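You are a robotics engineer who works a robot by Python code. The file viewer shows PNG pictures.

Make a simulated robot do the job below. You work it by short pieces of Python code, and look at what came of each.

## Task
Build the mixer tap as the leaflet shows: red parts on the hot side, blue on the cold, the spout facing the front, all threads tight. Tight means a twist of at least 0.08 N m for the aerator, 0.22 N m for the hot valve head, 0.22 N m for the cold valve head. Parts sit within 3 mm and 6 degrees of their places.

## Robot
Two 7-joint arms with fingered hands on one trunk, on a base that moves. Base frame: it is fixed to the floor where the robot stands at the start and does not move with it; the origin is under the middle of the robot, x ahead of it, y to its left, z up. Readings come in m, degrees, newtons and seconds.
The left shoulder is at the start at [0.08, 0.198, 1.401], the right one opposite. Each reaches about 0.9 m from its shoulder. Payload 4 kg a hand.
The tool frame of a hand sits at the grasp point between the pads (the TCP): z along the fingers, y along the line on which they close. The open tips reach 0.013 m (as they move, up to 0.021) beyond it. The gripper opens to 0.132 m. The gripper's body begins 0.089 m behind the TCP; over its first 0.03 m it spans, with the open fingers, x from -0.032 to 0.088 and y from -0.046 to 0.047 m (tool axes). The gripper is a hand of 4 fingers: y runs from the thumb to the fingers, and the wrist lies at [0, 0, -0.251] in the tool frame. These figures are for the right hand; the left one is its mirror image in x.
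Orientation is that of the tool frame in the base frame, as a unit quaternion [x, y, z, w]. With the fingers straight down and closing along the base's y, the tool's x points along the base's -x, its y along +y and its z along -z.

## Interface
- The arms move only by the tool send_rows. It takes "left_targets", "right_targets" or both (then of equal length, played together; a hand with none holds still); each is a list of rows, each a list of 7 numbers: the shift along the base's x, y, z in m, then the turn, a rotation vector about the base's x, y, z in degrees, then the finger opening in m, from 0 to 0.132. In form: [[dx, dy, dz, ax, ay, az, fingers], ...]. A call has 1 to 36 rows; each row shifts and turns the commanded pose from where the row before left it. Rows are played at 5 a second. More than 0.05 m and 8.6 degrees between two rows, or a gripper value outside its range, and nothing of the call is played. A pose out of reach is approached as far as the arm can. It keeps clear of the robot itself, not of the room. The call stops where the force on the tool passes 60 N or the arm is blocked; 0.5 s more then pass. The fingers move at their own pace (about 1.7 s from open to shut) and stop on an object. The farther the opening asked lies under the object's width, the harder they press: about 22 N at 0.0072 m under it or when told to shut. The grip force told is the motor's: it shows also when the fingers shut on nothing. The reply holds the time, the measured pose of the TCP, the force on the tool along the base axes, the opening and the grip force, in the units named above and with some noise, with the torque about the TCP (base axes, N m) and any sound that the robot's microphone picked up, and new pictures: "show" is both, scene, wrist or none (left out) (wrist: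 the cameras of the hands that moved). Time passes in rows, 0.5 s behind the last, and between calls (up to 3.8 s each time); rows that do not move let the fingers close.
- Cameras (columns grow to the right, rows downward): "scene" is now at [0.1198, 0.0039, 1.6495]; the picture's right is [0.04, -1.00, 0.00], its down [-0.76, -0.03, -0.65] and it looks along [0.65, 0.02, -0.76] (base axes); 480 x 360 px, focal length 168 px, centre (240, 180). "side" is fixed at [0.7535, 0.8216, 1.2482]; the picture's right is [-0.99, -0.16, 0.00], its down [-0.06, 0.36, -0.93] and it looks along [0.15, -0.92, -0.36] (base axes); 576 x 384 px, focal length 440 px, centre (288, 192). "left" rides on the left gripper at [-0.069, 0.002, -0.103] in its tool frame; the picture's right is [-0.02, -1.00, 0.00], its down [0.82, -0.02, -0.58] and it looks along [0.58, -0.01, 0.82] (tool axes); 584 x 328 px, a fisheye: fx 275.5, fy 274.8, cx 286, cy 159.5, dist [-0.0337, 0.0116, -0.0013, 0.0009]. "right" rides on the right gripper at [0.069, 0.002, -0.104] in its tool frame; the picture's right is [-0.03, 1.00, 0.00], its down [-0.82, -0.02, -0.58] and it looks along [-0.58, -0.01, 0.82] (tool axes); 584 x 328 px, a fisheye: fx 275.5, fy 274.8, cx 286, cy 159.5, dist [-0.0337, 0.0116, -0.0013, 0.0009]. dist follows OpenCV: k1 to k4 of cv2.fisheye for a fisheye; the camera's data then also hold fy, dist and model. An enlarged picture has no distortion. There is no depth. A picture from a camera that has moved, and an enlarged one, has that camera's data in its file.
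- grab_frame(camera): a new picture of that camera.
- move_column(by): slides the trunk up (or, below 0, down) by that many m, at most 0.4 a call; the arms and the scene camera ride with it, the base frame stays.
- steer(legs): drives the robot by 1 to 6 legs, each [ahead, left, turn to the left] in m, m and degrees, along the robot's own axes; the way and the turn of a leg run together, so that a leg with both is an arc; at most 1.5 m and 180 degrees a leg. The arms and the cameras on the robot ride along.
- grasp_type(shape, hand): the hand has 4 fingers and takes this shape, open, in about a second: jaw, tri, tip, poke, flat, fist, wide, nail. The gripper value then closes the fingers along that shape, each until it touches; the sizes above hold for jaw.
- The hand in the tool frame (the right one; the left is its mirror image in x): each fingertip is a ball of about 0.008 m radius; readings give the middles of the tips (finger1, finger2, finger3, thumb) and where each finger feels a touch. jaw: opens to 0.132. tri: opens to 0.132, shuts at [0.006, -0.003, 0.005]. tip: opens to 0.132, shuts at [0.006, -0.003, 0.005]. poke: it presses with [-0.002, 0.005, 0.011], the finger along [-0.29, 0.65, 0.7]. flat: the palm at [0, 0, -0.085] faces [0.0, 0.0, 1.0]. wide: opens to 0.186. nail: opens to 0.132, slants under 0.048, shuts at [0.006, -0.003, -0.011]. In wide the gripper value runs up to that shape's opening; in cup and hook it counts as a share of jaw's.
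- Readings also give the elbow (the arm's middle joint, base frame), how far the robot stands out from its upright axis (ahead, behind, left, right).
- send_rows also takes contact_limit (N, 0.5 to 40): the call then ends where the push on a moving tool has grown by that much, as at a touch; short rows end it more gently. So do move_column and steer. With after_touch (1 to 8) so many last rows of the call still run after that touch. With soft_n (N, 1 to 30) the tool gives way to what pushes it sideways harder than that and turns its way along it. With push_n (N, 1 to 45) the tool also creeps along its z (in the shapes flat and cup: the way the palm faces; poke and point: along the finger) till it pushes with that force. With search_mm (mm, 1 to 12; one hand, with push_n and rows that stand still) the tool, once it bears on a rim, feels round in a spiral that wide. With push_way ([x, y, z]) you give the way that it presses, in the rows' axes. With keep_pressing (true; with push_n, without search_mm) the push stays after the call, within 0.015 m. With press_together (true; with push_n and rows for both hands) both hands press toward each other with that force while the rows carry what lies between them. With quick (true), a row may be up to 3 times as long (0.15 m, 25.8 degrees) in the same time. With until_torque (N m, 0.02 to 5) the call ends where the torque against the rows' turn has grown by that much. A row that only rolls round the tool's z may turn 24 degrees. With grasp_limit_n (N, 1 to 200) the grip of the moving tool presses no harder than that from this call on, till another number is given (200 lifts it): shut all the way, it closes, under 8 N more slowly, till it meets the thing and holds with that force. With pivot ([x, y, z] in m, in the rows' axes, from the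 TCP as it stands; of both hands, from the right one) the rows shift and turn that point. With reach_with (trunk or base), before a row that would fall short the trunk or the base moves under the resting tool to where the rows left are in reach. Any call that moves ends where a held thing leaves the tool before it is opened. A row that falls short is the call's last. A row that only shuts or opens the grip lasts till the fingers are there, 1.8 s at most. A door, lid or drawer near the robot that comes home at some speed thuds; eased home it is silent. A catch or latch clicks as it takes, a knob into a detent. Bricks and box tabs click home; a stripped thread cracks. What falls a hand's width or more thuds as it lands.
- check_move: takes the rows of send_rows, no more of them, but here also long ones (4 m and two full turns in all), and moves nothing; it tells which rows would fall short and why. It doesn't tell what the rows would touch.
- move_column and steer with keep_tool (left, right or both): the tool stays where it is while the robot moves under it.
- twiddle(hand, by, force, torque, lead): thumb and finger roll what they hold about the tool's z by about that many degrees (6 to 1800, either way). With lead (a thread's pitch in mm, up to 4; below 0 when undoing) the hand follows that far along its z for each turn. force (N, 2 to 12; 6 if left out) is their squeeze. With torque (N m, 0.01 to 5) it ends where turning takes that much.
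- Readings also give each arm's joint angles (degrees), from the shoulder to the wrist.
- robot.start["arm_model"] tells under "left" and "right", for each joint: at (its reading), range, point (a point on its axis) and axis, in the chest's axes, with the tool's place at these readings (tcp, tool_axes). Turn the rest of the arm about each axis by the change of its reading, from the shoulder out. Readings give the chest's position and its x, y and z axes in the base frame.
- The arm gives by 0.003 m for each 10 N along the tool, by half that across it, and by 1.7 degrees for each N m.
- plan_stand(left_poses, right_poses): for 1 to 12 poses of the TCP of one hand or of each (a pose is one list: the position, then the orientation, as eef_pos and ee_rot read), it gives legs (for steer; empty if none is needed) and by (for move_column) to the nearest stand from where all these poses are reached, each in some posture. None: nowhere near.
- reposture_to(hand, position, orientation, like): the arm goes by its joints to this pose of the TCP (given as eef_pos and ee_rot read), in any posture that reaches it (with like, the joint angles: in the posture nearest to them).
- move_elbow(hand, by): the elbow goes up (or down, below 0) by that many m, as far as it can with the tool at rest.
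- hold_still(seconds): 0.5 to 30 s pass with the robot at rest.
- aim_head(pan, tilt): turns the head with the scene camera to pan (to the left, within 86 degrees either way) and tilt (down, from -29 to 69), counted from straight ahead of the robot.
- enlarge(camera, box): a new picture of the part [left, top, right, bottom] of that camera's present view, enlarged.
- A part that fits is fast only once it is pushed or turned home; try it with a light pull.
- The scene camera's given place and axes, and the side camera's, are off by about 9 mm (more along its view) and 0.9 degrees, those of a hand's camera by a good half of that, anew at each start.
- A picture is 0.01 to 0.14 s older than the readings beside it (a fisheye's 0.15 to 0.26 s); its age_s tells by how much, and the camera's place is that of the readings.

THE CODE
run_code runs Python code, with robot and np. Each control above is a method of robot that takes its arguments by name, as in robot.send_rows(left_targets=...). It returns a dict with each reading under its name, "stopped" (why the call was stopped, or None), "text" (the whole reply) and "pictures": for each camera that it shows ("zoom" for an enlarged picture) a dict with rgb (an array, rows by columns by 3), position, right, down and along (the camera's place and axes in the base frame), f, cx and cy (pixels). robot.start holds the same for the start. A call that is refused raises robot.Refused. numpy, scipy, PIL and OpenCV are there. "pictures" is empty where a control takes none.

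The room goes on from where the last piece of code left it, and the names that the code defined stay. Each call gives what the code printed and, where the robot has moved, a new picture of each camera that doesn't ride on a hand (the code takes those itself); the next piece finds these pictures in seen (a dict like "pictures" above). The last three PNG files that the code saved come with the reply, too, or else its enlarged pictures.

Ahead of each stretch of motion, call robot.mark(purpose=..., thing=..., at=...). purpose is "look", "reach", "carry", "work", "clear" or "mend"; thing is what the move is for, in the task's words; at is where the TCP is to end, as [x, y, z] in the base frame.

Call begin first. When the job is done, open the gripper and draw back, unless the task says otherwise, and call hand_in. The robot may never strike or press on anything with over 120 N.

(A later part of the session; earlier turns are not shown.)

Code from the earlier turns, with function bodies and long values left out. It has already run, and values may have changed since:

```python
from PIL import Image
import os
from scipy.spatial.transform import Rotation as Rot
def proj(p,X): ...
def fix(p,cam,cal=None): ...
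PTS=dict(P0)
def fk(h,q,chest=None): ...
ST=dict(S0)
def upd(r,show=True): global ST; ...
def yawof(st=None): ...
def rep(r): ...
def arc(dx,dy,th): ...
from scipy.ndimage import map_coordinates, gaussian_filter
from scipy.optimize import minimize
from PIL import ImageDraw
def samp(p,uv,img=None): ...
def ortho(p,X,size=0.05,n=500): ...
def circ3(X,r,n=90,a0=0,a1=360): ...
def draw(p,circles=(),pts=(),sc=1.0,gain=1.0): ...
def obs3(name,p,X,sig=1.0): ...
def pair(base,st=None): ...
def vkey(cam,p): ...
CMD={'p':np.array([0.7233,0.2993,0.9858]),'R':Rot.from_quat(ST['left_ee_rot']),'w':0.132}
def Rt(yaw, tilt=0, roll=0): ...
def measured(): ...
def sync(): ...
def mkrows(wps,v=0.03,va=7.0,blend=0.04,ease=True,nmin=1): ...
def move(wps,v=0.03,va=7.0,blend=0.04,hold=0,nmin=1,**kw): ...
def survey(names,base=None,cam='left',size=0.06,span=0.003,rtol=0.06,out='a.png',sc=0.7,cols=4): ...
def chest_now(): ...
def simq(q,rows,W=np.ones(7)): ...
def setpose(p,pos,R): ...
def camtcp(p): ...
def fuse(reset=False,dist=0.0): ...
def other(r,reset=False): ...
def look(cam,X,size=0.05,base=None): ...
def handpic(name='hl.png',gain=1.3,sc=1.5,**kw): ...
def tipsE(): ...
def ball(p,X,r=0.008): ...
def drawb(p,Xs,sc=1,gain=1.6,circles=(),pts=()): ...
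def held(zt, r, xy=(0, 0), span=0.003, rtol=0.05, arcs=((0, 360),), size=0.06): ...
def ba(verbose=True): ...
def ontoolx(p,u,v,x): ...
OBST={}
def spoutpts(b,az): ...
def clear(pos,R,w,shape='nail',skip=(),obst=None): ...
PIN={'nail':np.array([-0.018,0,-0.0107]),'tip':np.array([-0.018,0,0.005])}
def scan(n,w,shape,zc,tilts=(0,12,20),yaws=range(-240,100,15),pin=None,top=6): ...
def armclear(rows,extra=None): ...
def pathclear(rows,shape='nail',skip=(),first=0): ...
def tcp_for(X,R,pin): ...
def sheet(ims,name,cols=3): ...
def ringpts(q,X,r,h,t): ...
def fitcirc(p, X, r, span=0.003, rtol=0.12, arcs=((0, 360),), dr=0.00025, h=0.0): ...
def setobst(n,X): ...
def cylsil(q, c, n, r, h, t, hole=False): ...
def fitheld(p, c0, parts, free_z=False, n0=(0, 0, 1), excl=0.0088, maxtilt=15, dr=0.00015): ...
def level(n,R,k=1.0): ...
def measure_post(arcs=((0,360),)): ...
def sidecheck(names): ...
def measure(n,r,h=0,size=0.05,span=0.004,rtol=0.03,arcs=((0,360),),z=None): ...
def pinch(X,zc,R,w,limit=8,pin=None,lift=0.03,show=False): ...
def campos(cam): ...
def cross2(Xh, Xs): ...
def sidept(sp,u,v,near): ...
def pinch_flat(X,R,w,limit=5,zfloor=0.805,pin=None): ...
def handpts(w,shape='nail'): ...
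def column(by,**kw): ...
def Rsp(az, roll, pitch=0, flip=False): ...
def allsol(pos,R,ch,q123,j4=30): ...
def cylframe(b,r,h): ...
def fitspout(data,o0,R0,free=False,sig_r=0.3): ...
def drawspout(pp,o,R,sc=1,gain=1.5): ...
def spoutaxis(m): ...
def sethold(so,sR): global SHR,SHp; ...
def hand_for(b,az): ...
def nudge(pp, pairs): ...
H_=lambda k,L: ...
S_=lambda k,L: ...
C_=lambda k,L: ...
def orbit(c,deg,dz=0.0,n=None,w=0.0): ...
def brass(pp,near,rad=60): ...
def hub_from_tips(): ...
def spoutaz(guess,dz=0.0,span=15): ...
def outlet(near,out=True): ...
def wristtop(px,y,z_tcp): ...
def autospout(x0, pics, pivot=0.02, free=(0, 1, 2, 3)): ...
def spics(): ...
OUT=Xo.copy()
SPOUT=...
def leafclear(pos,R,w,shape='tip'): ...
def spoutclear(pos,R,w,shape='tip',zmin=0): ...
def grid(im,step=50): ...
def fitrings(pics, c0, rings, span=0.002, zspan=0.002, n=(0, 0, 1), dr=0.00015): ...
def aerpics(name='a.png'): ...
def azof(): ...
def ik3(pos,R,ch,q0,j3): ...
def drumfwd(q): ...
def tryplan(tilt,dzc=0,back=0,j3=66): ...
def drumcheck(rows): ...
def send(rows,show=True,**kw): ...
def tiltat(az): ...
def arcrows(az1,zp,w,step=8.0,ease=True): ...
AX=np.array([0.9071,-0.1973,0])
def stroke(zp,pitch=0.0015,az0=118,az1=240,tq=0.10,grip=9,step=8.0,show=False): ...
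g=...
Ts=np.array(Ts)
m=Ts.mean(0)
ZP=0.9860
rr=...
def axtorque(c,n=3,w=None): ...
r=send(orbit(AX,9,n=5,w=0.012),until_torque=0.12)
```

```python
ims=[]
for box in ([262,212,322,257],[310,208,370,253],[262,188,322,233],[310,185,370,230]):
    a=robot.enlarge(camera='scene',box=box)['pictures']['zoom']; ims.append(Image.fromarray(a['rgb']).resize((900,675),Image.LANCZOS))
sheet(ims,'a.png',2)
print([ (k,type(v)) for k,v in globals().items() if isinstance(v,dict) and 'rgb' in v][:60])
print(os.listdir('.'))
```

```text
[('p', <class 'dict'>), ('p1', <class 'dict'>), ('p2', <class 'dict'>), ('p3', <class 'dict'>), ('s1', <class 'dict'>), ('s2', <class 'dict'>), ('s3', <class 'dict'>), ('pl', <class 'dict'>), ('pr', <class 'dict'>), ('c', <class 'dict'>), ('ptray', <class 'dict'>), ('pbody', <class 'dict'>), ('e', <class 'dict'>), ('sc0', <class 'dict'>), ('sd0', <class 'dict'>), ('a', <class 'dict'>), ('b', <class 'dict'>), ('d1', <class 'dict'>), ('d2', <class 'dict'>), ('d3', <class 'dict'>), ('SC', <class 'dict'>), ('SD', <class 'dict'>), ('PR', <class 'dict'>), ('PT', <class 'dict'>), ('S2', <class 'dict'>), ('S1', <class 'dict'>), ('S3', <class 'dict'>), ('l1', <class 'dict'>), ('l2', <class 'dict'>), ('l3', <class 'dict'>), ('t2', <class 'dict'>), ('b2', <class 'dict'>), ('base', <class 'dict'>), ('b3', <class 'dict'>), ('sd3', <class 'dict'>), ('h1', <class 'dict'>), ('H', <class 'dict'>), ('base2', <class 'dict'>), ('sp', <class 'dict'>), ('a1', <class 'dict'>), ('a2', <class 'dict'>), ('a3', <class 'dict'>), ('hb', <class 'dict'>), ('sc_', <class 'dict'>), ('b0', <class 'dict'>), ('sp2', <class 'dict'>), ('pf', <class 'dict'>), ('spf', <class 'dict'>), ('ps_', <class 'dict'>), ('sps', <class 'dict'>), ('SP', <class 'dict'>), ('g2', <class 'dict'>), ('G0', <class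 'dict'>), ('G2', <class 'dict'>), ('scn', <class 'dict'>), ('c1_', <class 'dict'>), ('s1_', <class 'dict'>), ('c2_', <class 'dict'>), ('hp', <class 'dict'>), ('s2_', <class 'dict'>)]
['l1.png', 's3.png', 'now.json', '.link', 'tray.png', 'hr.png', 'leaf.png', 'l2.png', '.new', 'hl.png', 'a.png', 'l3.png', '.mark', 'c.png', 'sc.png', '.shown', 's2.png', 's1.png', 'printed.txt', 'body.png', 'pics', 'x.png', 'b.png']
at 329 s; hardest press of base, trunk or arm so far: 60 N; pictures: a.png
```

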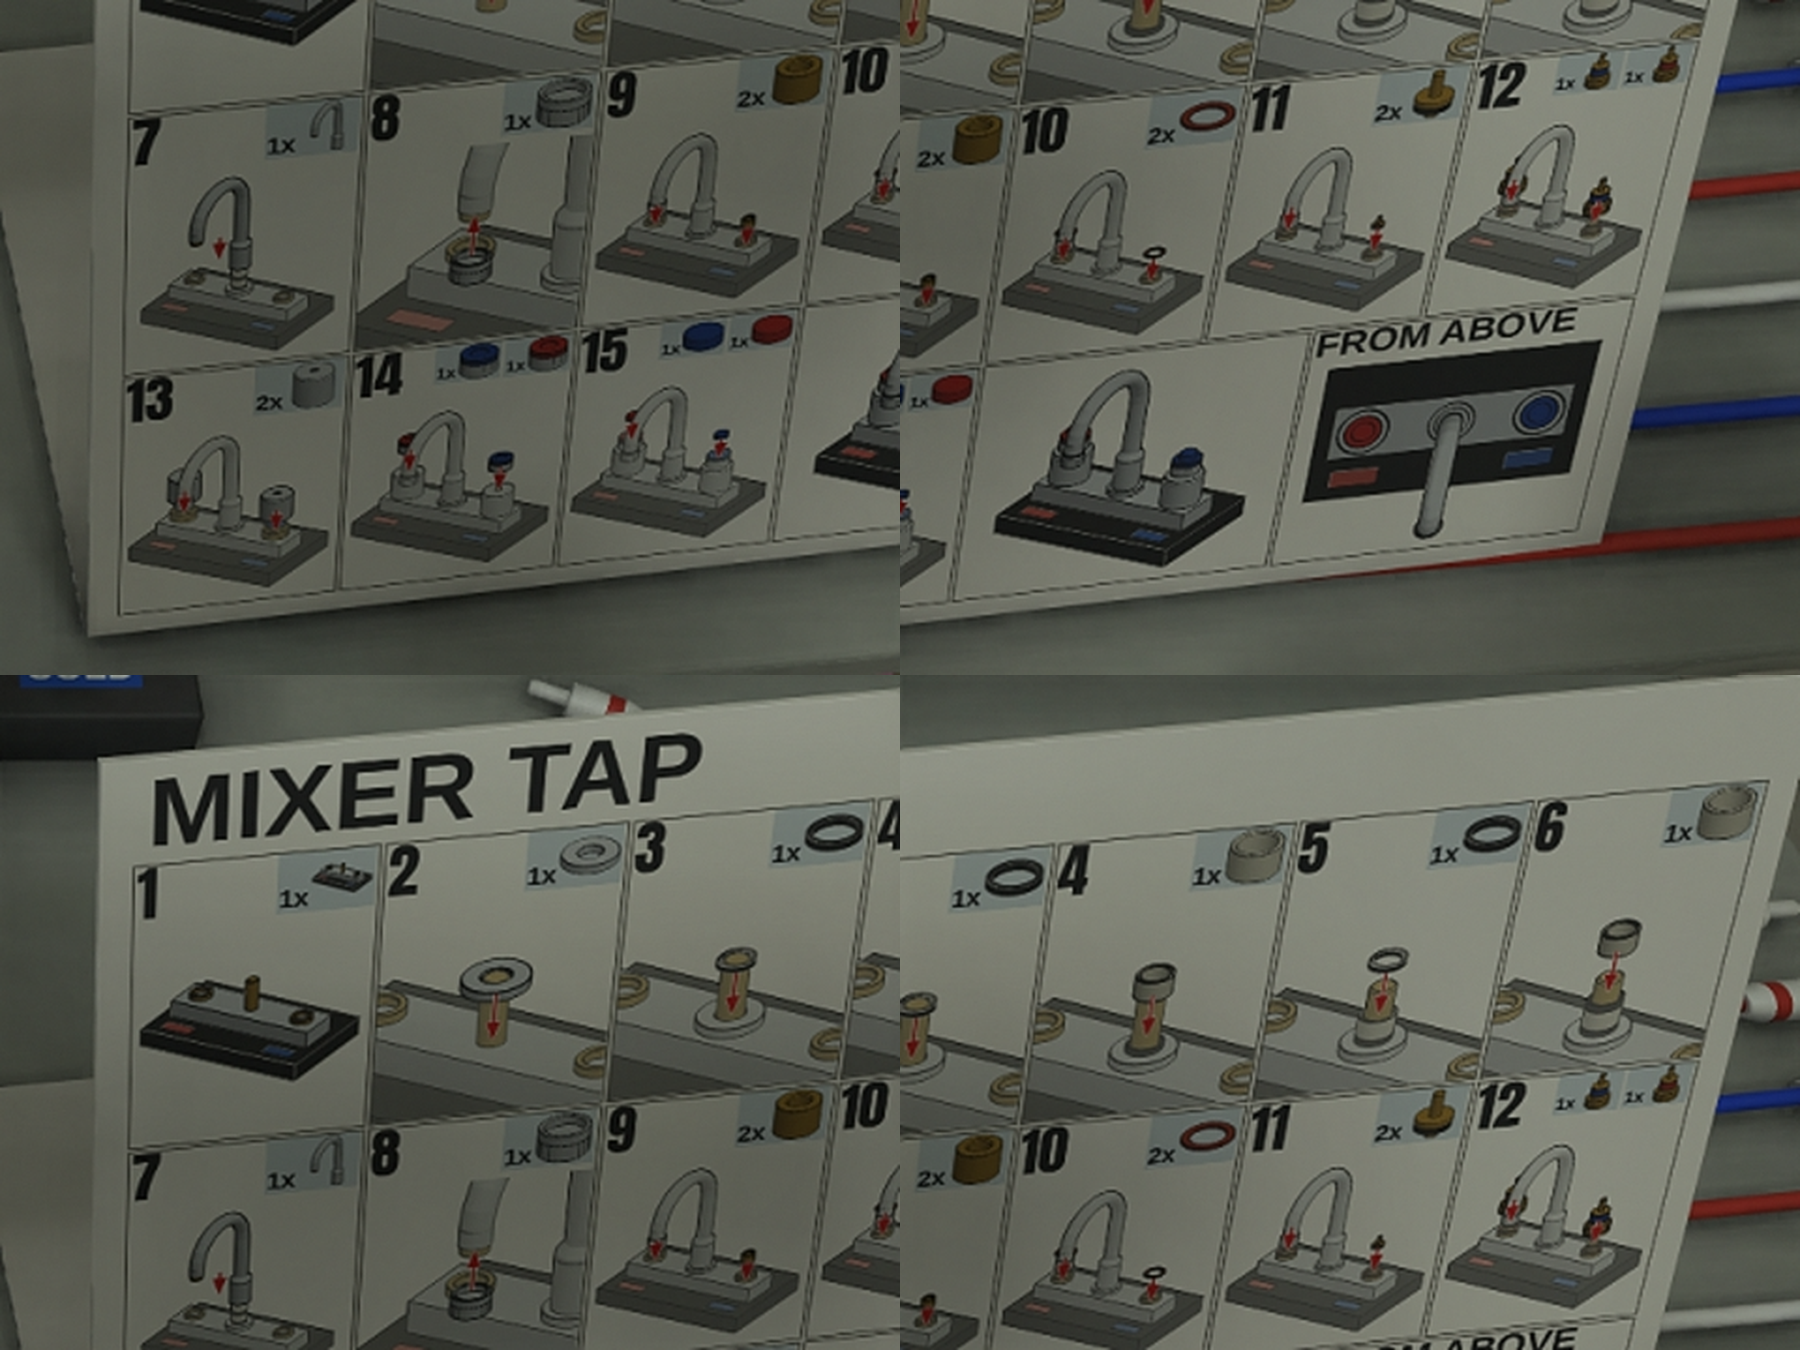

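```python
SPOUT=np.vstack([SPOUT,[[0.907,-0.1972,0.985,0.014],[0.907,-0.1972,0.992,0.014]]])
LF=np.array([[0.772-0.143*t,-0.2386-0.019*t-s,1.071-0.269*t] for t in np.linspace(0,1,10) for s in (0,0.03,0.06,0.1,0.15)])
def full(rows,shape='tip',skip=(),first=0,last=None,verbose=False):
    p,R=CMD['p'].copy(),CMD['R']; T=[]; A=np.array(ST['chest axes']); c0=np.array(ST['chest position']); ch=chest_now(); who=[]
    for i,(row,q) in enumerate(zip(rows,simq(ST['left_joint angles'],rows))):
        p=p+row[:3]; R=Rot.from_rotvec(np.radians(row[3:6]))*R
        t,_,pts,_=fk('left',q,ch)
        seg=np.concatenate([np.linspace(pts[2],pts[3],6),np.linspace(pts[3],pts[4],4),np.linspace(pts[4],pts[5],10)]); rad=np.r_[[.06]*6,[.058]*2,[.048]*12]
        ds=(np.linalg.norm(seg[:,None]-SPOUT[:,:3],axis=2)-SPOUT[:,3]-rad[:,None]).min(); dl=(np.linalg.norm(seg[:,None]-LF,axis=2)-rad[:,None]).min()
        sh=(np.hypot(np.maximum(0.905-seg[:,0],0),np.maximum(1.414-seg[:,2],0))-rad).min()
        d2=A@(pts[2]-c0); d3=A@(pts[3]-c0)
        cc=clear(p,R,row[6],shape,tuple(skip)+('spout',))[0] if (i>=first and (last is None or i<len(rows)+last)) else (9,''); who.append(cc[1])
        T.append([cc[0],spoutclear(p,R,row[6],shape) if i>=first else 9,leafclear(p,R,row[6],shape),ds,dl,sh,d2[0]+0.031,np.hypot(d2[0]+.1,d2[1])-.145,np.hypot(d3[0]+.1,d3[1])-.163,np.linalg.norm(pts[5]-pts[1])])
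        if verbose: print(i,np.round(p,3),np.round(np.array(T[-1])*1000).astype(int),np.round(q).astype(int),who[-1])
    T=np.array(T)*1000; m=T.min(0); k=T[:,0].argmin()
    print('rows %d | hand: obst %.0f (%s,%d) spout %.0f leaf %.0f | arm: spout %.0f leaf %.0f shelf %.0f | trunk: back %.0f drum %.0f elbow %.0f | reach %.0f | q'%(len(rows),m[0],who[k],k,*m[1:9],T[:,9].max()),np.round(q).astype(int))
    return T
for nme in ('R1','R2','R3','R4'):
    v=globals()[nme]
    if isinstance(v,Rot): print(nme,np.round(np.degrees(np.arccos(-v.apply([0,0,1])[2])),1))
scan('seatA',0.030,'tip',0.817,tilts=(12,18),yaws=range(-260,-90,15))
scan('seatB',0.030,'tip',0.817,tilts=(12,18),yaws=range(-260,-90,15))
for n_,b in (('hot',PTS['hot']),('cold',PTS['cold'])):
    for t in (0,12,18):
        print(n_,t,' '.join('%d:%.0f'%(y,1000*spoutclear(tcp_for([b[0],b[1],0.876],Rt(y,t),PIN['tip']),Rt(y,t),0.03)) for y in range(-300,31,15)))
print(PTS['hot'],PTS['cold'])
```

```text
R1 0.0
R2 12.0
R3 4.0
R4 6.0
seatA tilt 12 -260:2 -245:7 -230:9 -215:10 -200:9 -185:3 -170:-0 -155:-3 -140:2 -125:6 -110:5 -95:-2
seatA tilt 18 -260:5 -245:9 -230:8 -215:10 -200:10 -185:6 -170:3 -155:0 -140:4 -125:6 -110:3 -95:1
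seatB tilt 12 -260:14 -245:8 -230:3 -215:-3 -200:-7 -185:-7 -170:-7 -155:-7 -140:-4 -125:0 -110:0 -95:1
seatB tilt 18 -260:14 -245:8 -230:2 -215:-3 -200:-7 -185:-7 -170:-7 -155:-7 -140:-4 -125:2 -110:4 -95:5
hot 0 -300:10 -285:6 -270:6 -255:6 -240:11 -225:3 -210:3 -195:12 -180:13 -165:15 -150:23 -135:23 -120:10 -105:2 -90:2 -75:2 -60:10 -45:23 -30:24 -15:16 0:13 15:13 30:4
hot 12 -300:16 -285:22 -270:30 -255:23 -240:16 -225:11 -210:9 -195:13 -180:14 -165:11 -150:14 -135:15 -120:6 -105:-15 -90:-20 -75:-15 -60:5 -45:17 -30:15 -15:11 0:14 15:13 30:9
hot 18 -300:18 -285:23 -270:31 -255:24 -240:18 -225:14 -210:13 -195:13 -180:15 -165:10 -150:6 -135:-3 -120:-8 -105:-13 -90:-20 -75:-14 -60:8 -45:8 -30:11 -15:10 0:15 15:13 30:12
cold 0 -300:12 -285:3 -270:3 -255:2 -240:10 -225:22 -210:24 -195:16 -180:13 -165:13 -150:4 -135:2 -120:10 -105:7 -90:6 -75:6 -60:11 -45:2 -30:3 -15:12 0:13 15:15 30:23
cold 12 -300:7 -285:-13 -270:-20 -255:-16 -240:4 -225:16 -210:15 -195:11 -180:14 -165:13 -150:9 -135:11 -120:16 -105:22 -90:30 -75:22 -60:16 -45:11 -30:9 -15:13 0:14 15:11 30:14
cold 18 -300:10 -285:-12 -270:-21 -255:-15 -240:-8 -225:-3 -210:6 -195:9 -180:15 -165:14 -150:12 -135:14 -120:18 -105:23 -90:31 -75:24 -60:18 -45:14 -30:12 -15:13 0:15 15:10 30:10
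[ 1.0255 -0.1108  0.869 ] [ 1.0277 -0.2807  0.869 ]
at 329 s; hardest press of base, trunk or arm so far: 60 N; pictures: none, as the robot has not moved
```

```python
Rs=Rt(-207,15); Xs=PTS['seatA'].copy()
Gs=tcp_for([Xs[0],Xs[1],0.817],Rs,PIN['tip'])
wr=CMD['p']+CMD['R'].apply([0,0,-0.251]); Ra=Rt(150,16); W1=wr-Ra.apply([0,0,-0.251])+[0,0.002,0.008]
wps=[(W1,Ra,0.040),(W1+[0.005,0.06,-0.01],Rt(150,13),0.040),(np.array([0.925,0.03,0.945]),Rt(151,13),0.030),(Gs+[0.008,-0.03,0.085],Rs,0.030),(Gs+[0,0,0.04],Rs,0.030)]
rows=[[0,0,0,0,0,0,0.040]]+mkrows(wps,v=0.034,va=5,blend=0.025)
full(rows,verbose=True);
```

```text
0 [ 0.919 -0.204  0.998] [135   5  63 153 124 177  21  37 143 373] [ 24 -35  77  70  34 -98 -68] tap_post
1 [ 0.912 -0.2    0.995] [137   7  61 155 126 175  20  35 142 372] [  24  -35   78   70   35 -100  -67] tap_post
2 [ 0.898 -0.192  0.99 ] [139   7  58 158 129 173  17  33 141 370] [  24  -36   80   69   37 -105  -65] tap_post
3 [ 0.882 -0.182  0.984] [144   7  56 160 131 170  15  31 140 368] [  25  -38   82   67   39 -111  -62] tap_post
4 [ 0.869 -0.168  0.979] [147  15  63 160 135 167  14  28 142 370] [  26  -38   85   65   42 -117  -61] body
5 [ 0.867 -0.141  0.973] [143  22  85 163 147 169  16  22 139 369] [  30  -39   85   65   44 -119  -64] body
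6 [ 0.873 -0.109  0.968] [137  40 114 168 163 168  22  20 142 373] [  35  -39   85   64   46 -120  -68] body
7 [ 0.883 -0.079  0.963] [128  61 145 178 181 169  31  21 148 380] [  40  -37   83   63   46 -120  -72] body
8 [ 0.894 -0.049  0.958] [118  83 177 191 197 170  42  27 157 391] [  45  -34   81   61   47 -120  -77] headB
9 [ 0.906 -0.019  0.953] [ 92 109 209 206 213 171  53  36 169 404] [  50  -30   79   59   48 -120  -82] headB
10 [0.917 0.01  0.948] [ 70 137 240 225 227 173  65  47 182 419] [  54  -26   77   56   49 -119  -86] headB
11 [0.919 0.04  0.943] [ 57 167 268 247 242 179  73  54 187 428] [  58  -24   75   55   49 -119  -90] headB
12 [0.91  0.07  0.936] [ 55 197 291 270 257 188  77  54 183 428] [  63  -24   74   56   50 -118  -94] headB
13 [0.899 0.1   0.929] [ 54 227 316 293 270 198  82  56 179 430] [  68  -24   73   57   51 -118  -99] headB
14 [0.888 0.129 0.922] [ 52 258 341 315 278 209  88  60 177 434] [  73  -24   72   57   52 -118 -104] shroudB
15 [0.878 0.159 0.915] [ 49 289 367 334 286 221  94  66 177 440] [  77  -23   70   56   52 -117 -108] shroudB
16 [0.87  0.183 0.899] [ 39 316 391 346 291 239  99  73 179 453] [  81  -20   67   55   52 -115 -113] shroudB
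17 [0.865 0.198 0.877] [ 21 335 409 352 293 261 102  80 182 469] [  83  -18   63   53   50 -112 -118] shroudB
18 [0.863 0.206 0.866] [ 17 344 417 354 294 272 103  84 184 477] [  84  -16   60   53   50 -110 -120] shroudB
rows 19 | hand: obst 17 (shroudB,18) spout 5 leaf 56 | arm: spout 153 leaf 124 shelf 167 | trunk: back 14 drum 20 elbow 139 | reach 477 | q [  84  -16   60   53   50 -110 -120]
at 329 s; hardest press of base, trunk or arm so far: 60 N; pictures: none, as the robot has not moved
```

```python
wps=[(W1,Ra,0.046),(W1+[0.003,0.06,-0.01],Rt(150,13),0.046),(np.array([0.925,0.03,0.945]),Rt(151,13),0.030),(Gs+[0.008,-0.03,0.085],Rs,0.030),(Gs+[0,0,0.035],Rs,0.030)]
robot.mark(purpose='clear',thing='aerator',at=[float(x) for x in W1])
r=send([[0,0,0,0,0,0,0.046]],show=False)
rows=mkrows(wps,v=0.034,va=5,blend=0.025); full(rows)
robot.mark(purpose='reach',thing='brass seat',at=[float(x) for x in Gs])
r=send(rows)
X,im=measure('seatA',0.0095,h=0.015)
sheet([handpic(None,sc=1.3),im,draw(look('side',OUT,0.08),[],[],1.2,1.4)],'a.png',3)
```

```text
rows 18 | hand: obst 14 (shroudB,17) spout 10 leaf 56 | arm: spout 154 leaf 125 shelf 169 | trunk: back 15 drum 19 elbow 138 | reach 481 | q [  84  -16   60   52   49 -109 -120]
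t 334.7 stop None pos [0.8632, 0.2054, 0.8625] yaw 152.7 z [ 0.23  -0.119 -0.966] F [1.4, 0.3, 0.1] T [0.0, -0.03, -0.02] w 0.0291 gf 0.0
   q [83.4, -15.4, 59.7, 51.3, 48.3, -108.2, -120.3] elbow [0.5609, 0.0445, 1.1106] chest z 1.3679
    left joints allow a turn about the tool's z of: [60.0, -300.0] | hardest press of base, trunk or arm so far: 60 N | stops so far: 3
   meas-cmd mm [ 0.  -0.4  0.3] deg [-0.  -0.  -0.2] est [0.8634 0.2053 0.8617]
seatA [0.8488 0.2119 0.8206] [-0.2 -1.   0. ] r 0.0101 s 5.3
at 335 s; hardest press of base, trunk or arm so far: 60 N; pictures: scene, side, a.png
```

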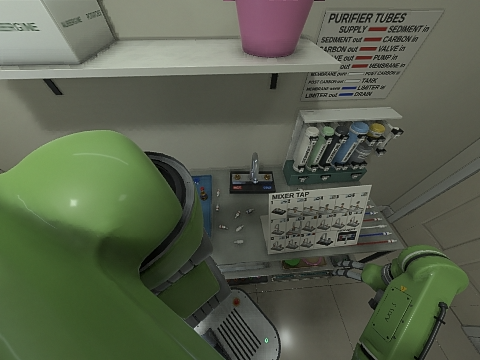

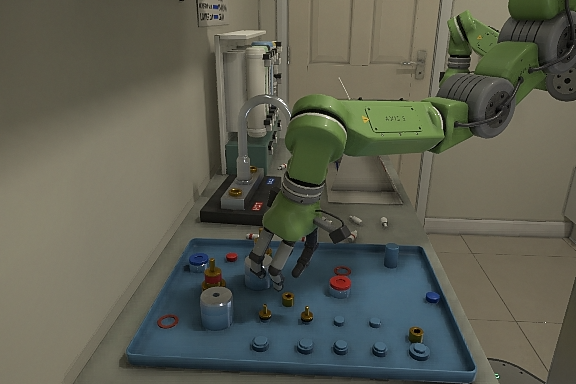

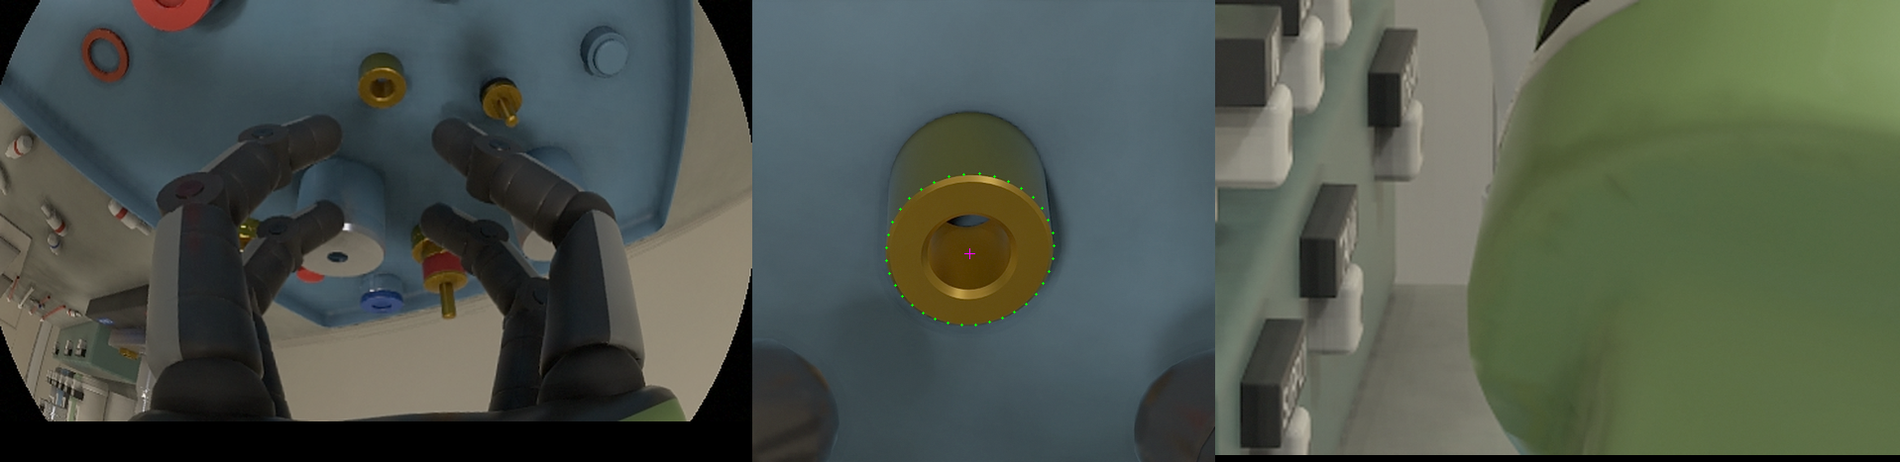

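```python
setobst('seatA',X)
ok=pinch(X,0.8174,Rs,0.030,limit=9,pin=PIN['tip'])
pc=CMD['p']+CMD['R'].apply(PIN['tip'])
SEAT=[(0.0100,0.015,False,0),(0.0057,0,False,0)]
p=look('left',pc,0.05); cc,nn,im=fitheld(p,np.array([X[0],X[1],0.8206]),SEAT,maxtilt=6); print(cc,cc-pc)
sheet([im],'a.png')
Rc=Rt(-170,14); Bc=PTS['cold']
HT=CMD['R'].inv().apply(cc-CMD['p'])
Gc=tcp_for([Bc[0],Bc[1],0.869+0.015+0.008],Rc,HT)
def route_cold(R,G,w=None,up=0.075):
    p0=CMD['p']
    return [(p0+[0,0,up],CMD['R'],w),(np.array([0.875,min(0.02,p0[1]-0.03),0.985]),Rt(-185,13)),(np.array([0.858,-0.13,1.055]),Rt(-180,12)),(np.array([0.868,-0.255,1.055]),Rt(-178,12)),(np.array([0.93,-0.292,1.03]),Rt(-174,13)),(G+[-0.015,-0.004,0.06],R),(G,R)]
rows=mkrows(route_cold(Rc,Gc),v=0.036,va=5,blend=0.03)
full(rows,skip=('seatA',),first=1,verbose=True);
```

```text
t 338.3 stop None pos [0.8631, 0.2059, 0.8269] yaw 152.7 z [ 0.23  -0.119 -0.966] F [-0.6, -0.7, -0.2] T [-0.02, 0.01, -0.01] w 0.0097 gf 5.1
   q [83.4, -12.9, 54.1, 49.6, 45.3, -101.8, -124.4] elbow [0.5627, 0.0453, 1.102] chest z 1.3679
    left_mean force: [0.05, 0.1, 0.25] | left_touch: [[-0.0197, 0.0112, 0.0059], -, -, [-0.0184, -0.0091, 0.0056]] | left joints allow a turn about the tool's z of: [50.0, -310.0] | hardest press of base, trunk or arm so far: 60 N | stops so far: 3
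   meas-cmd mm [ 0.4  0.7 -0.3] deg [-0.   0.  -0.1] est [0.8638 0.2057 0.8265]
[[-0.0181, 0.0176, 0.006], [0.0181, 0.006, 0.0056], [0.018, -0.0082, 0.0057], [-0.0179, -0.0171, 0.0045]]
held c(tool mm) [-17.85   0.53   1.33] axis tilt [ 1.3 -1.7] score 4.6
[0.8485 0.2129 0.8206] [-0.001  -0.0001  0.0036]
0 [0.864 0.206 0.841] [9000 9000  423  349  292  298  103   88  188  495] [  83  -14   56   50   46 -104 -123] 
1 [0.864 0.206 0.871] [ 20 351 417 352 293 269 103  84 187 478] [  83  -16   61   52   49 -110 -119] shroudB
2 [0.864 0.196 0.9  ] [ 41 338 403 350 293 241 101  76 183 458] [  82  -19   66   53   51 -115 -114] shroudB
3 [0.866 0.169 0.918] [ 57 309 374 339 289 224  94  62 171 434] [  78  -25   71   57   51 -116 -105] shroudB
4 [0.868 0.137 0.932] [ 69 275 341 323 282 209  84  47 158 411] [  74  -30   76   60   50 -117  -96] shroudB
5 [0.87  0.105 0.947] [ 79 243 309 303 276 195  72  33 147 392] [  68  -35   80   63   48 -118  -87] headB
6 [0.872 0.072 0.961] [ 88 211 277 282 263 180  59  20 140 375] [  62  -39   83   64   47 -119  -77] headB
7 [0.874 0.04  0.976] [105 180 242 260 247 166  46  11 135 363] [  56  -41   87   65   45 -120  -66] headB
8 [0.873 0.008 0.991] [129 149 209 242 232 153  34   4 132 352] [  50  -44   90   65   44 -122  -57] headB
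9 [ 0.87  -0.024  1.006] [157 120 178 231 220 141  22   0 130 343] [  44  -46   94   65   44 -125  -49] headB
10 [ 0.866 -0.056  1.02 ] [188  94 149 225 208 130  14   3 132 337] [  38  -46   95   66   45 -129  -40] headB
11 [ 0.863 -0.088  1.035] [201  72 120 223 197 120  11  11 139 335] [  33  -44   95   67   47 -134  -30] body
12 [ 0.86  -0.12   1.049] [213  55  92 224 187 112  11  23 148 338] [  27  -40   95   66   49 -139  -20] tap_hot
13 [ 0.86  -0.154  1.055] [218  33  69 222 174 107  15  37 159 349] [  21  -36   95   63   49 -141  -13] tap_post
14 [ 0.863 -0.189  1.055] [214  17  58 218 160 105  24  51 171 366] [  16  -31   94   57   47 -141   -9] tap_post
15 [ 0.866 -0.225  1.055] [214  20  58 217 148 104  37  66 185 386] [  12  -25   93   52   46 -140   -4] tap_post
16 [ 0.877 -0.254  1.051] [208  33  65 211 135  99  58  83 203 413] [   9  -18   89   46   44 -138   -2] tap_cold
17 [ 0.901 -0.275  1.042] [187  35  60 195 118  94  85 102 227 445] [   8   -8   82   42   40 -134   -3] tap_cold
18 [ 0.929 -0.287  1.028] [163  33  62 175 101  96 110 121 251 477] [   9    1   74   38   36 -129   -4] tap_cold
19 [ 0.958 -0.289  1.01 ] [136  35  74 151  86 108 129 137 271 504] [  10    7   67   36   33 -123   -8] tap_cold
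20 [ 0.987 -0.286  0.989] [110  34  95 126  75 128 147 153 290 530] [  12   14   59   34   29 -117  -12] tap_cold
21 [ 1.014 -0.283  0.967] [ 82  29 120 102  67 150 165 170 309 556] [  14   20   51   31   26 -110  -15] tap_cold
22 [ 1.033 -0.28   0.94 ] [ 54  27 142  78  59 177 178 183 323 578] [  15   25   43   28   22 -103  -18] tap_cold
23 [ 1.041 -0.278  0.911] [ 25  25 158  56  50 206 186 191 330 592] [ 16  29  37  27  20 -97 -21] tap_cold
24 [ 1.044 -0.277  0.898] [ 11  25 166  46  46 219 190 195 334 600] [ 16  30  34  26  18 -94 -22] tap_cold
rows 25 | hand: obst 11 (tap_cold,24) spout 17 leaf 58 | arm: spout 46 leaf 46 shelf 94 | trunk: back 11 drum -0 elbow 130 | reach 600 | q [ 16  30  34  26  18 -94 -22]
at 338 s; hardest press of base, trunk or arm so far: 60 N; pictures: scene, side, a.png
```

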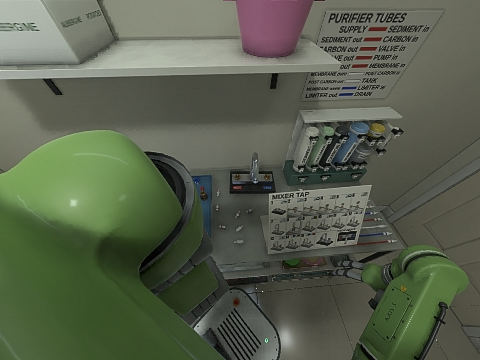

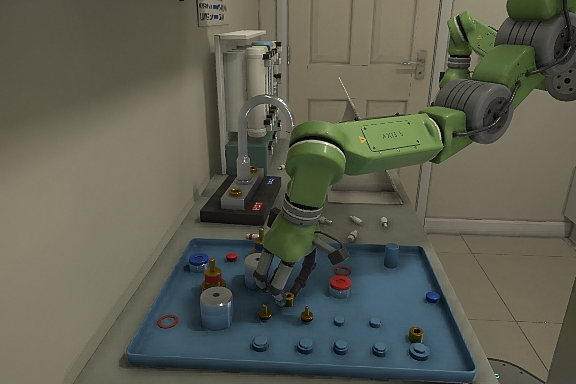

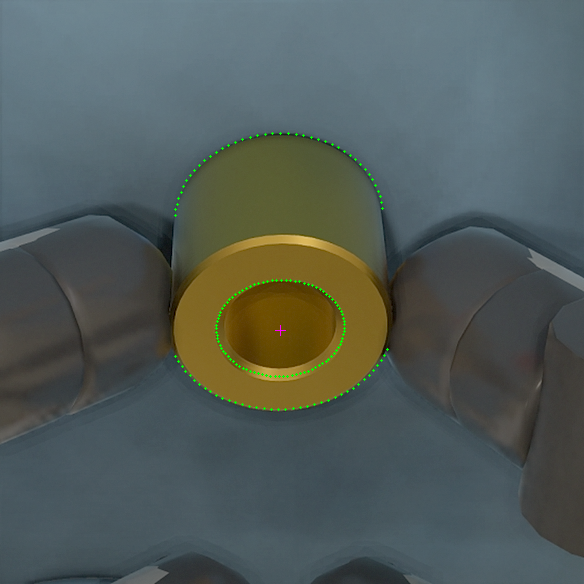

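```python
def route_cold(R,G,w=None,up=0.07,xc=0.905,zc=1.098,tl=4):
    p0=CMD['p']
    return [(p0+[0.004,-0.004,up],CMD['R'],w),(np.array([0.925,min(0.05,p0[1]-0.03),0.99]),Rt(-188,tl+3)),(np.array([xc+0.003,-0.115,zc]),Rt(-180,tl)),(np.array([xc+0.008,-0.262,zc]),Rt(-178,tl)),(np.array([0.975,-0.29,1.02]),Rt(-174,10)),(G+[-0.012,-0.004,0.055],R),(G,R)]
for xc,zc,tl in ((0.905,1.098,4),(0.89,1.085,0),(0.92,1.105,6)):
    rows=mkrows(route_cold(Rc,Gc,xc=xc,zc=zc,tl=tl),v=0.036,va=5,blend=0.03)
    full(rows,skip=('seatA',),first=1,verbose=(xc==0.905));
```

```text
0 [0.865 0.205 0.84 ] [9000 9000  422  349  292  298  103   88  188  496] [  83  -14   56   50   46 -104 -123] 
1 [0.866 0.203 0.87 ] [ 16 348 415 350 292 269 102  84 187 479] [  83  -16   61   52   49 -109 -119] shroudB
2 [0.871 0.192 0.898] [ 37 333 400 345 291 240 100  78 187 462] [  81  -18   66   53   51 -114 -113] shroudB
3 [0.881 0.167 0.918] [ 52 305 375 330 286 215  94  69 186 447] [  76  -21   70   53   50 -117 -103] shroudB
4 [0.891 0.139 0.935] [ 66 274 349 310 276 193  87  62 187 436] [  71  -22   74   53   49 -119  -93] shroudB
5 [0.902 0.111 0.953] [ 77 246 324 290 267 171  81  58 191 429] [  66  -23   78   52   48 -122  -83] headB
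6 [0.913 0.083 0.97 ] [ 89 219 297 269 255 150  77  58 199 426] [  60  -22   82   49   48 -125  -73] headB
7 [0.921 0.054 0.988] [105 192 272 250 242 129  74  60 207 426] [  55  -21   85   46   48 -128  -63] headB
8 [0.922 0.026 1.006] [128 163 248 239 232 110  69  58 209 420] [  51  -22   89   43   49 -131  -55] headB
9 [ 0.92  -0.003  1.025] [156 134 224 232 225  91  64  55 208 412] [  47  -23   94   41   50 -135  -47] headB
10 [ 0.917 -0.032  1.044] [186 108 198 227 215  73  63  59 211 407] [  43  -21   94   43   55 -142  -37] headB
11 [ 0.914 -0.061  1.063] [201  87 176 226 206  54  65  66 217 405] [  38  -19   94   44   60 -149  -25] tap_hot
12 [ 0.911 -0.09   1.082] [217  73 158 227 198  36  70  75 225 407] [  34  -16   94   43   66 -157  -13] tap_hot
13 [ 0.909 -0.121  1.095] [229  54 144 227 192  23  75  84 231 413] [  30  -13   95   40   69 -161   -4] tap_hot
14 [ 0.909 -0.155  1.098] [232  29 130 222 181  20  83  94 237 423] [  25  -10   94   37   68 -160   -1] tap_post
15 [ 0.911 -0.19   1.098] [230  14 119 216 169  20  94 106 246 436] [  21   -5   91   34   66 -159    3] tap_post
16 [ 0.912 -0.224  1.098] [230  19 115 213 158  19 108 120 256 452] [  17    0   88   32   64 -157    5] tap_post
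17 [ 0.917 -0.254  1.093] [226  36 116 206 146  23 124 134 269 471] [  14    6   82   31   62 -154    6] tap_cold
18 [ 0.932 -0.271  1.074] [203  39 118 188 125  40 135 143 280 488] [  13   10   73   36   55 -148    4] tap_cold
19 [ 0.953 -0.28   1.048] [173  32 106 164 102  67 146 153 290 506] [  12   14   62   40   48 -140   -1] tap_cold
20 [ 0.974 -0.287  1.022] [144  32 102 142  82  95 157 162 300 525] [  12   17   53   42   40 -132   -6] tap_cold
21 [ 0.996 -0.287  0.995] [115  33 109 119  68 122 167 172 309 545] [  13   21   46   42   34 -123  -10] tap_cold
22 [ 1.018 -0.283  0.969] [ 84  29 126  96  57 150 177 182 318 564] [  14   25   39   40   28 -115  -14] tap_cold
23 [ 1.034 -0.28   0.939] [ 53  27 143  72  47 181 186 190 326 581] [  15   29   32   38   23 -107  -17] tap_cold
24 [ 1.041 -0.278  0.911] [ 25  25 159  52  39 209 193 197 331 595] [  15   31   27   36   20 -100  -20] tap_cold
25 [ 1.044 -0.277  0.898] [ 11  25 166  42  36 223 196 201 334 602] [ 16  33  24  35  19 -97 -21] tap_cold
rows 26 | hand: obst 11 (tap_cold,25) spout 14 leaf 102 | arm: spout 42 leaf 36 shelf 19 | trunk: back 63 drum 55 elbow 186 | reach 602 | q [ 16  33  24  35  19 -97 -21]
rows 26 | hand: obst 11 (tap_cold,25) spout 9 leaf 98 | arm: spout 39 leaf 36 shelf 35 | trunk: back 67 drum 63 elbow 187 | reach 609 | q [ 16  36  21  35  18 -95 -22]
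rows 26 | hand: obst 11 (tap_cold,25) spout 16 leaf 103 | arm: spout 43 leaf 39 shelf 11 | trunk: back 63 drum 53 elbow 184 | reach 602 | q [ 16  32  28  31  18 -96 -21]
at 338 s; hardest press of base, trunk or arm so far: 60 N; pictures: none, as the robot has not moved
```

```python
for xc,zc,tl in ((0.875,1.075,4),(0.87,1.065,2),(0.885,1.088,6),(0.89,1.092,8),(0.865,1.05,0)):
    rows=mkrows(route_cold(Rc,Gc,xc=xc,zc=zc,tl=tl),v=0.036,va=5,blend=0.03)
    T=full(rows,skip=('seatA',),first=1); print('   j6min',np.array(simq(ST['left_joint angles'],rows))[:,5].min().round())
rows=mkrows(route_cold(Rc,Gc,xc=0.875,zc=1.078,tl=4),v=0.036,va=5,blend=0.03); print(robot.check_move(left_targets=rows)['text'])
```

```text
rows 26 | hand: obst 11 (tap_cold,25) spout 13 leaf 81 | arm: spout 42 leaf 36 shelf 53 | trunk: back 49 drum 45 elbow 186 | reach 602 | q [ 16  33  23  36  19 -98 -21]
   j6min -162.0
rows 26 | hand: obst 11 (tap_cold,25) spout 11 leaf 75 | arm: spout 42 leaf 36 shelf 59 | trunk: back 50 drum 48 elbow 187 | reach 602 | q [ 16  34  23  36  19 -98 -21]
   j6min -162.0
rows 26 | hand: obst 11 (tap_cold,25) spout 16 leaf 93 | arm: spout 42 leaf 35 shelf 42 | trunk: back 50 drum 43 elbow 184 | reach 602 | q [ 16  33  23  36  19 -98 -21]
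   j6min -161.0
rows 26 | hand: obst 11 (tap_cold,25) spout 17 leaf 97 | arm: spout 43 leaf 38 shelf 42 | trunk: back 47 drum 39 elbow 182 | reach 602 | q [ 16  32  27  33  19 -96 -21]
   j6min -156.0
rows 25 | hand: obst 11 (tap_cold,24) spout 7 leaf 70 | arm: spout 44 leaf 38 shelf 70 | trunk: back 50 drum 51 elbow 187 | reach 602 | q [ 16  33  26  33  19 -97 -21]
   j6min -159.0
every row is in reach
left fingertips at the last pose, as now bent (base frame): [[1.032, -0.299, 0.888], [1.065, -0.281, 0.897], [1.062, -0.267, 0.897], [1.026, -0.264, 0.889]]
at 338 s; hardest press of base, trunk or arm so far: 60 N; pictures: scene, side
```

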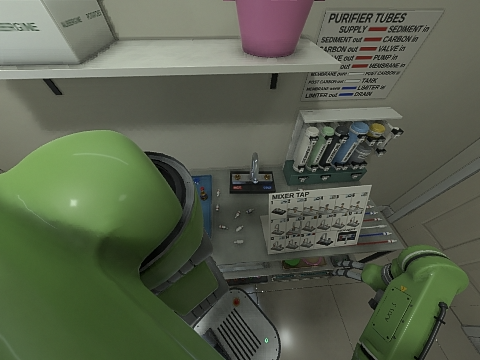

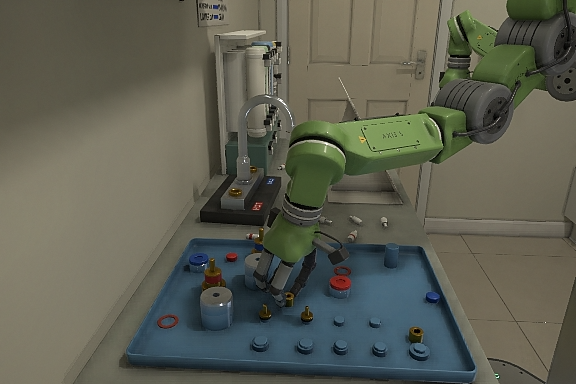

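```python
def route_cold(R,G,w=None,up=0.07,xc=0.888,zc=1.098,tl=8):
    p0=CMD['p']
    return [(p0+[0.002,-0.002,up],CMD['R'],w),(np.array([0.92,min(0.05,p0[1]-0.03),0.99]),Rt(-188,tl+2)),(np.array([xc+0.003,-0.11,zc]),Rt(-180,tl)),(np.array([xc+0.008,-0.268,zc]),Rt(-178,tl)),(np.array([0.975,-0.292,1.02]),Rt(-174,11)),(G+[-0.012,-0.004,0.055],R),(G,R)]
rows=mkrows(route_cold(Rc,Gc),v=0.034,va=5,blend=0.03); full(rows,skip=('seatA',),first=1)
robot.mark(purpose='carry',thing='brass seat (cold side)',at=[float(x) for x in Gc-[0,0,0.012]])
r=send(rows)
del OBST['seatA']
c0=CMD['p']+CMD['R'].apply(HT)
p=look('left',c0-[0,0,0.012],0.06); cc,nn,im=fitheld(p,c0,SEAT,maxtilt=6); print(cc,cc-c0)
Xb,rb,sb=fitcirc(p,PTS['cold'],0.016,0.004,0.03,arcs=((110,260),),h=0.007,dr=0.00015); print(Xb,rb,sb)
s1_=look('side',Bc+[0,0,0.01],0.08)
sheet([im,draw(p,[(Xb,rb),(Xb,0.0108)],[Xb],1,1.6),draw(s1_,[(Xb,rb),(cc-nn*0.015,0.01)],[],1.2,1.4)],'a.png',3)
```

```text
rows 28 | hand: obst 11 (tap_cold,27) spout 23 leaf 96 | arm: spout 42 leaf 36 shelf 38 | trunk: back 48 drum 38 elbow 181 | reach 602 | q [ 16  33  24  35  19 -97 -21]
t 344.4 stop None pos [1.0445, -0.2778, 0.899] yaw -170.3 z [ 0.234  0.042 -0.971] F [0.6, -0.4, -0.5] T [0.0, -0.01, 0.05] w 0.0101 gf 8.6
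   q [16.6, 35.4, 24.6, 29.9, 19.6, -94.6, -22.4] elbow [0.717, -0.1391, 1.182] chest z 1.3705
    left_touch: [[-0.019, 0.0097, 0.0051], -, -, [-0.0182, -0.0096, 0.0049]] | left joints allow a turn about the tool's z of: [150.0, -190.0] | hardest press of base, trunk or arm so far: 60 N | stops so far: 3
   meas-cmd mm [ 0.5 -0.3  1.4] deg [ 0.1  0.2 -0.2] est [ 1.0447 -0.2775  0.8987]
held c(tool mm) [-17.45   0.39   1.43] axis tilt [ 1.  -1.2] score 4.3
[ 1.0284 -0.2807  0.8931] [0.0004 0.0002 0.    ]
[ 1.0316 -0.2789  0.869 ] 0.016084453939303734 6.654784582420654
at 344 s; hardest press of base, trunk or arm so far: 60 N; pictures: scene, side, a.png
```

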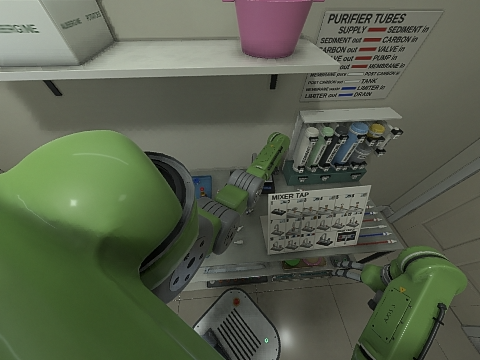

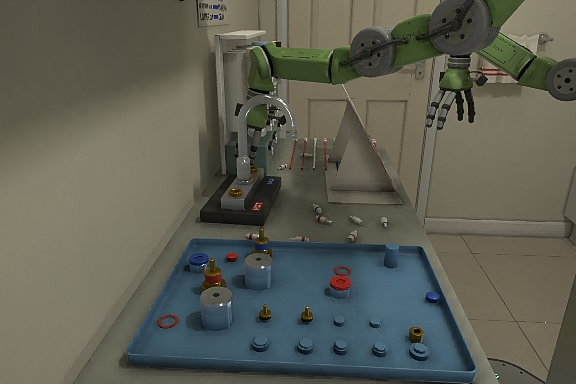

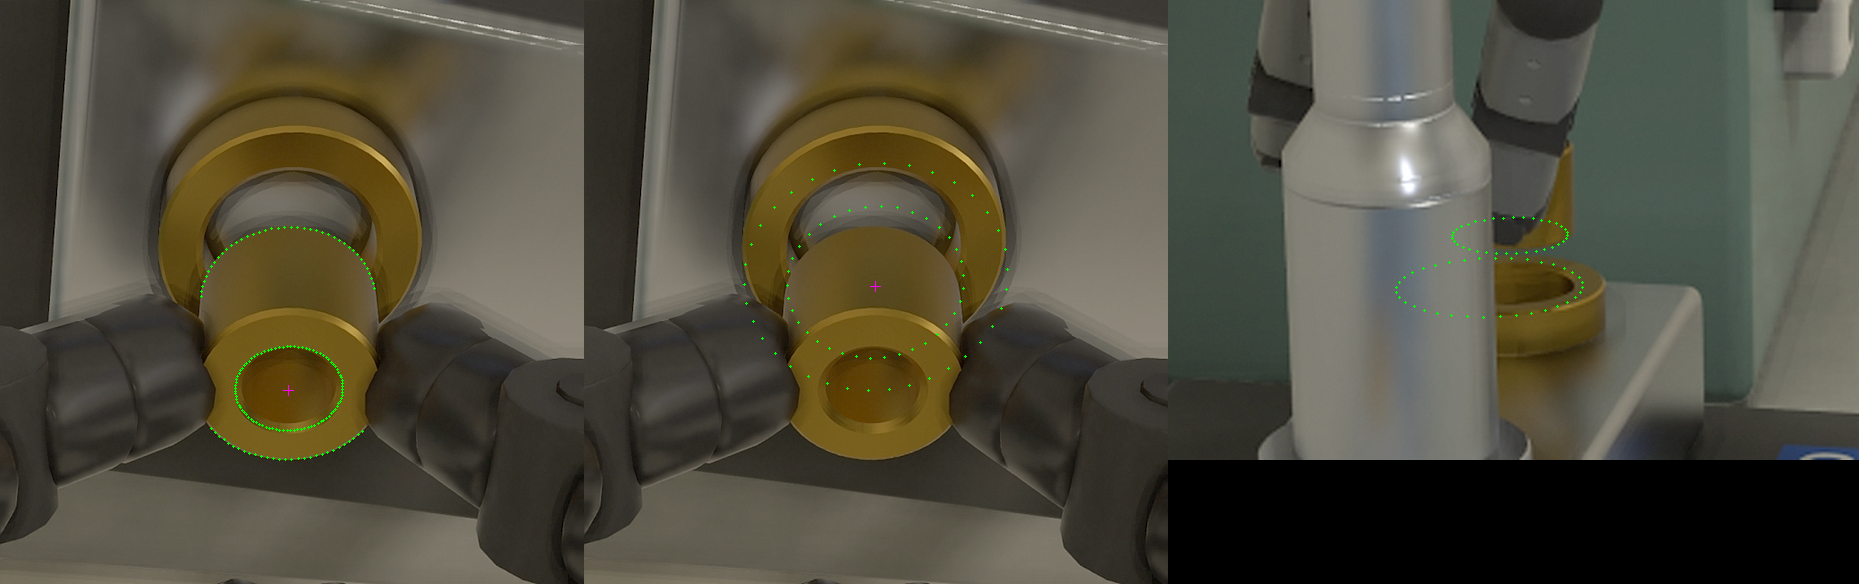

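```python
def fitxy(p,c0,arcs,span=0.003,px=1.5,rel=True):
    # arcs: (r,dz,a0,a1), angles counted from the direction toward the camera; height is fixed
    q=fix(p,p['cam']); img=gaussian_filter(p['rgb'].astype(float),(1,1,0)); P_=[];T_=[]; d=q['position']-c0; a_=np.arctan2(d[1],d[0]) if rel else 0
    for r,dz,a0,a1 in arcs:
        t=np.radians(np.arange(a0,a1,3))+a_; P_.append(np.stack([r*np.cos(t),r*np.sin(t),0*t+dz],1)); T_.append(np.stack([-np.sin(t),np.cos(t),0*t],1))
    P_=np.concatenate(P_); T_=np.concatenate(T_)
    def sc(x,px):
        c=c0+[x[0],x[1],0]; a=proj(q,c+P_); b=proj(q,c+P_+T_*1e-4); d=b-a; d/=np.linalg.norm(d,axis=1)[:,None]; nn=np.stack([-d[:,1],d[:,0]],1)*px
        return -np.mean(np.sqrt(np.linalg.norm(samp(p,a+nn,img)-samp(p,a-nn,img),axis=1)+1))
    g=np.arange(-span,span+1e-9,0.00025); cand=sorted((sc((a,b),2.5),(a,b)) for a in g for b in g); res=[]
    for s,d in cand[:3]:
        x0=np.array(d); m=minimize(sc,x0,args=(px,),method='Nelder-Mead',options=dict(initial_simplex=[x0,x0+[2e-4,0],x0+[0,2e-4]],xatol=1e-5,fatol=1e-3)); res.append((m.fun,m.x))
    res.sort(key=lambda a:a[0]); c=c0+[res[0][1][0],res[0][1][1],0]
    im=draw(p,[],[c],1,1.6); D=ImageDraw.Draw(im)
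    for u,v in proj(q,c+P_): D.ellipse([u-1,v-1,u+1,v+1],fill=(0,255,0))
    return c,-res[0][0],im
best=[]
for ri in (0.0104,0.0106,0.0108,0.011):
    for ro in (0.0158,0.016,0.0162):
        c_,s_,im_=fitxy(p,PTS['cold'],[(ro,-0.0006,-110,110),(ri,-0.0005,-80,80),(ro,-0.007,-60,60)],0.002); best.append((s_,ri,ro,c_,im_))
best.sort(key=lambda b:-b[0]); print([(round(b[0],2),b[1],b[2],np.round(b[3],4)) for b in best[:4]])
Xb=best[0][3]; bot=cc-nn*0.015; print('seat bottom',bot,'boss',Xb)
sheet([best[0][4],draw(s1_,[(Xb,0.016),(bot,0.01)],[],1.5,1.4)],'a.png',2)
```

```text
[(np.float64(5.51), 0.0106, 0.0158, array([ 1.0275, -0.2801,  0.869 ])), (np.float64(5.21), 0.0104, 0.0158, array([ 1.0274, -0.2801,  0.869 ])), (np.float64(5.21), 0.0108, 0.0158, array([ 1.0276, -0.2801,  0.869 ])), (np.float64(5.13), 0.011, 0.0158, array([ 1.0275, -0.2801,  0.869 ]))]
seat bottom [ 1.0282 -0.2804  0.8781] boss [ 1.0275 -0.2801  0.869 ]
at 344 s; hardest press of base, trunk or arm so far: 60 N; pictures: a.png
```

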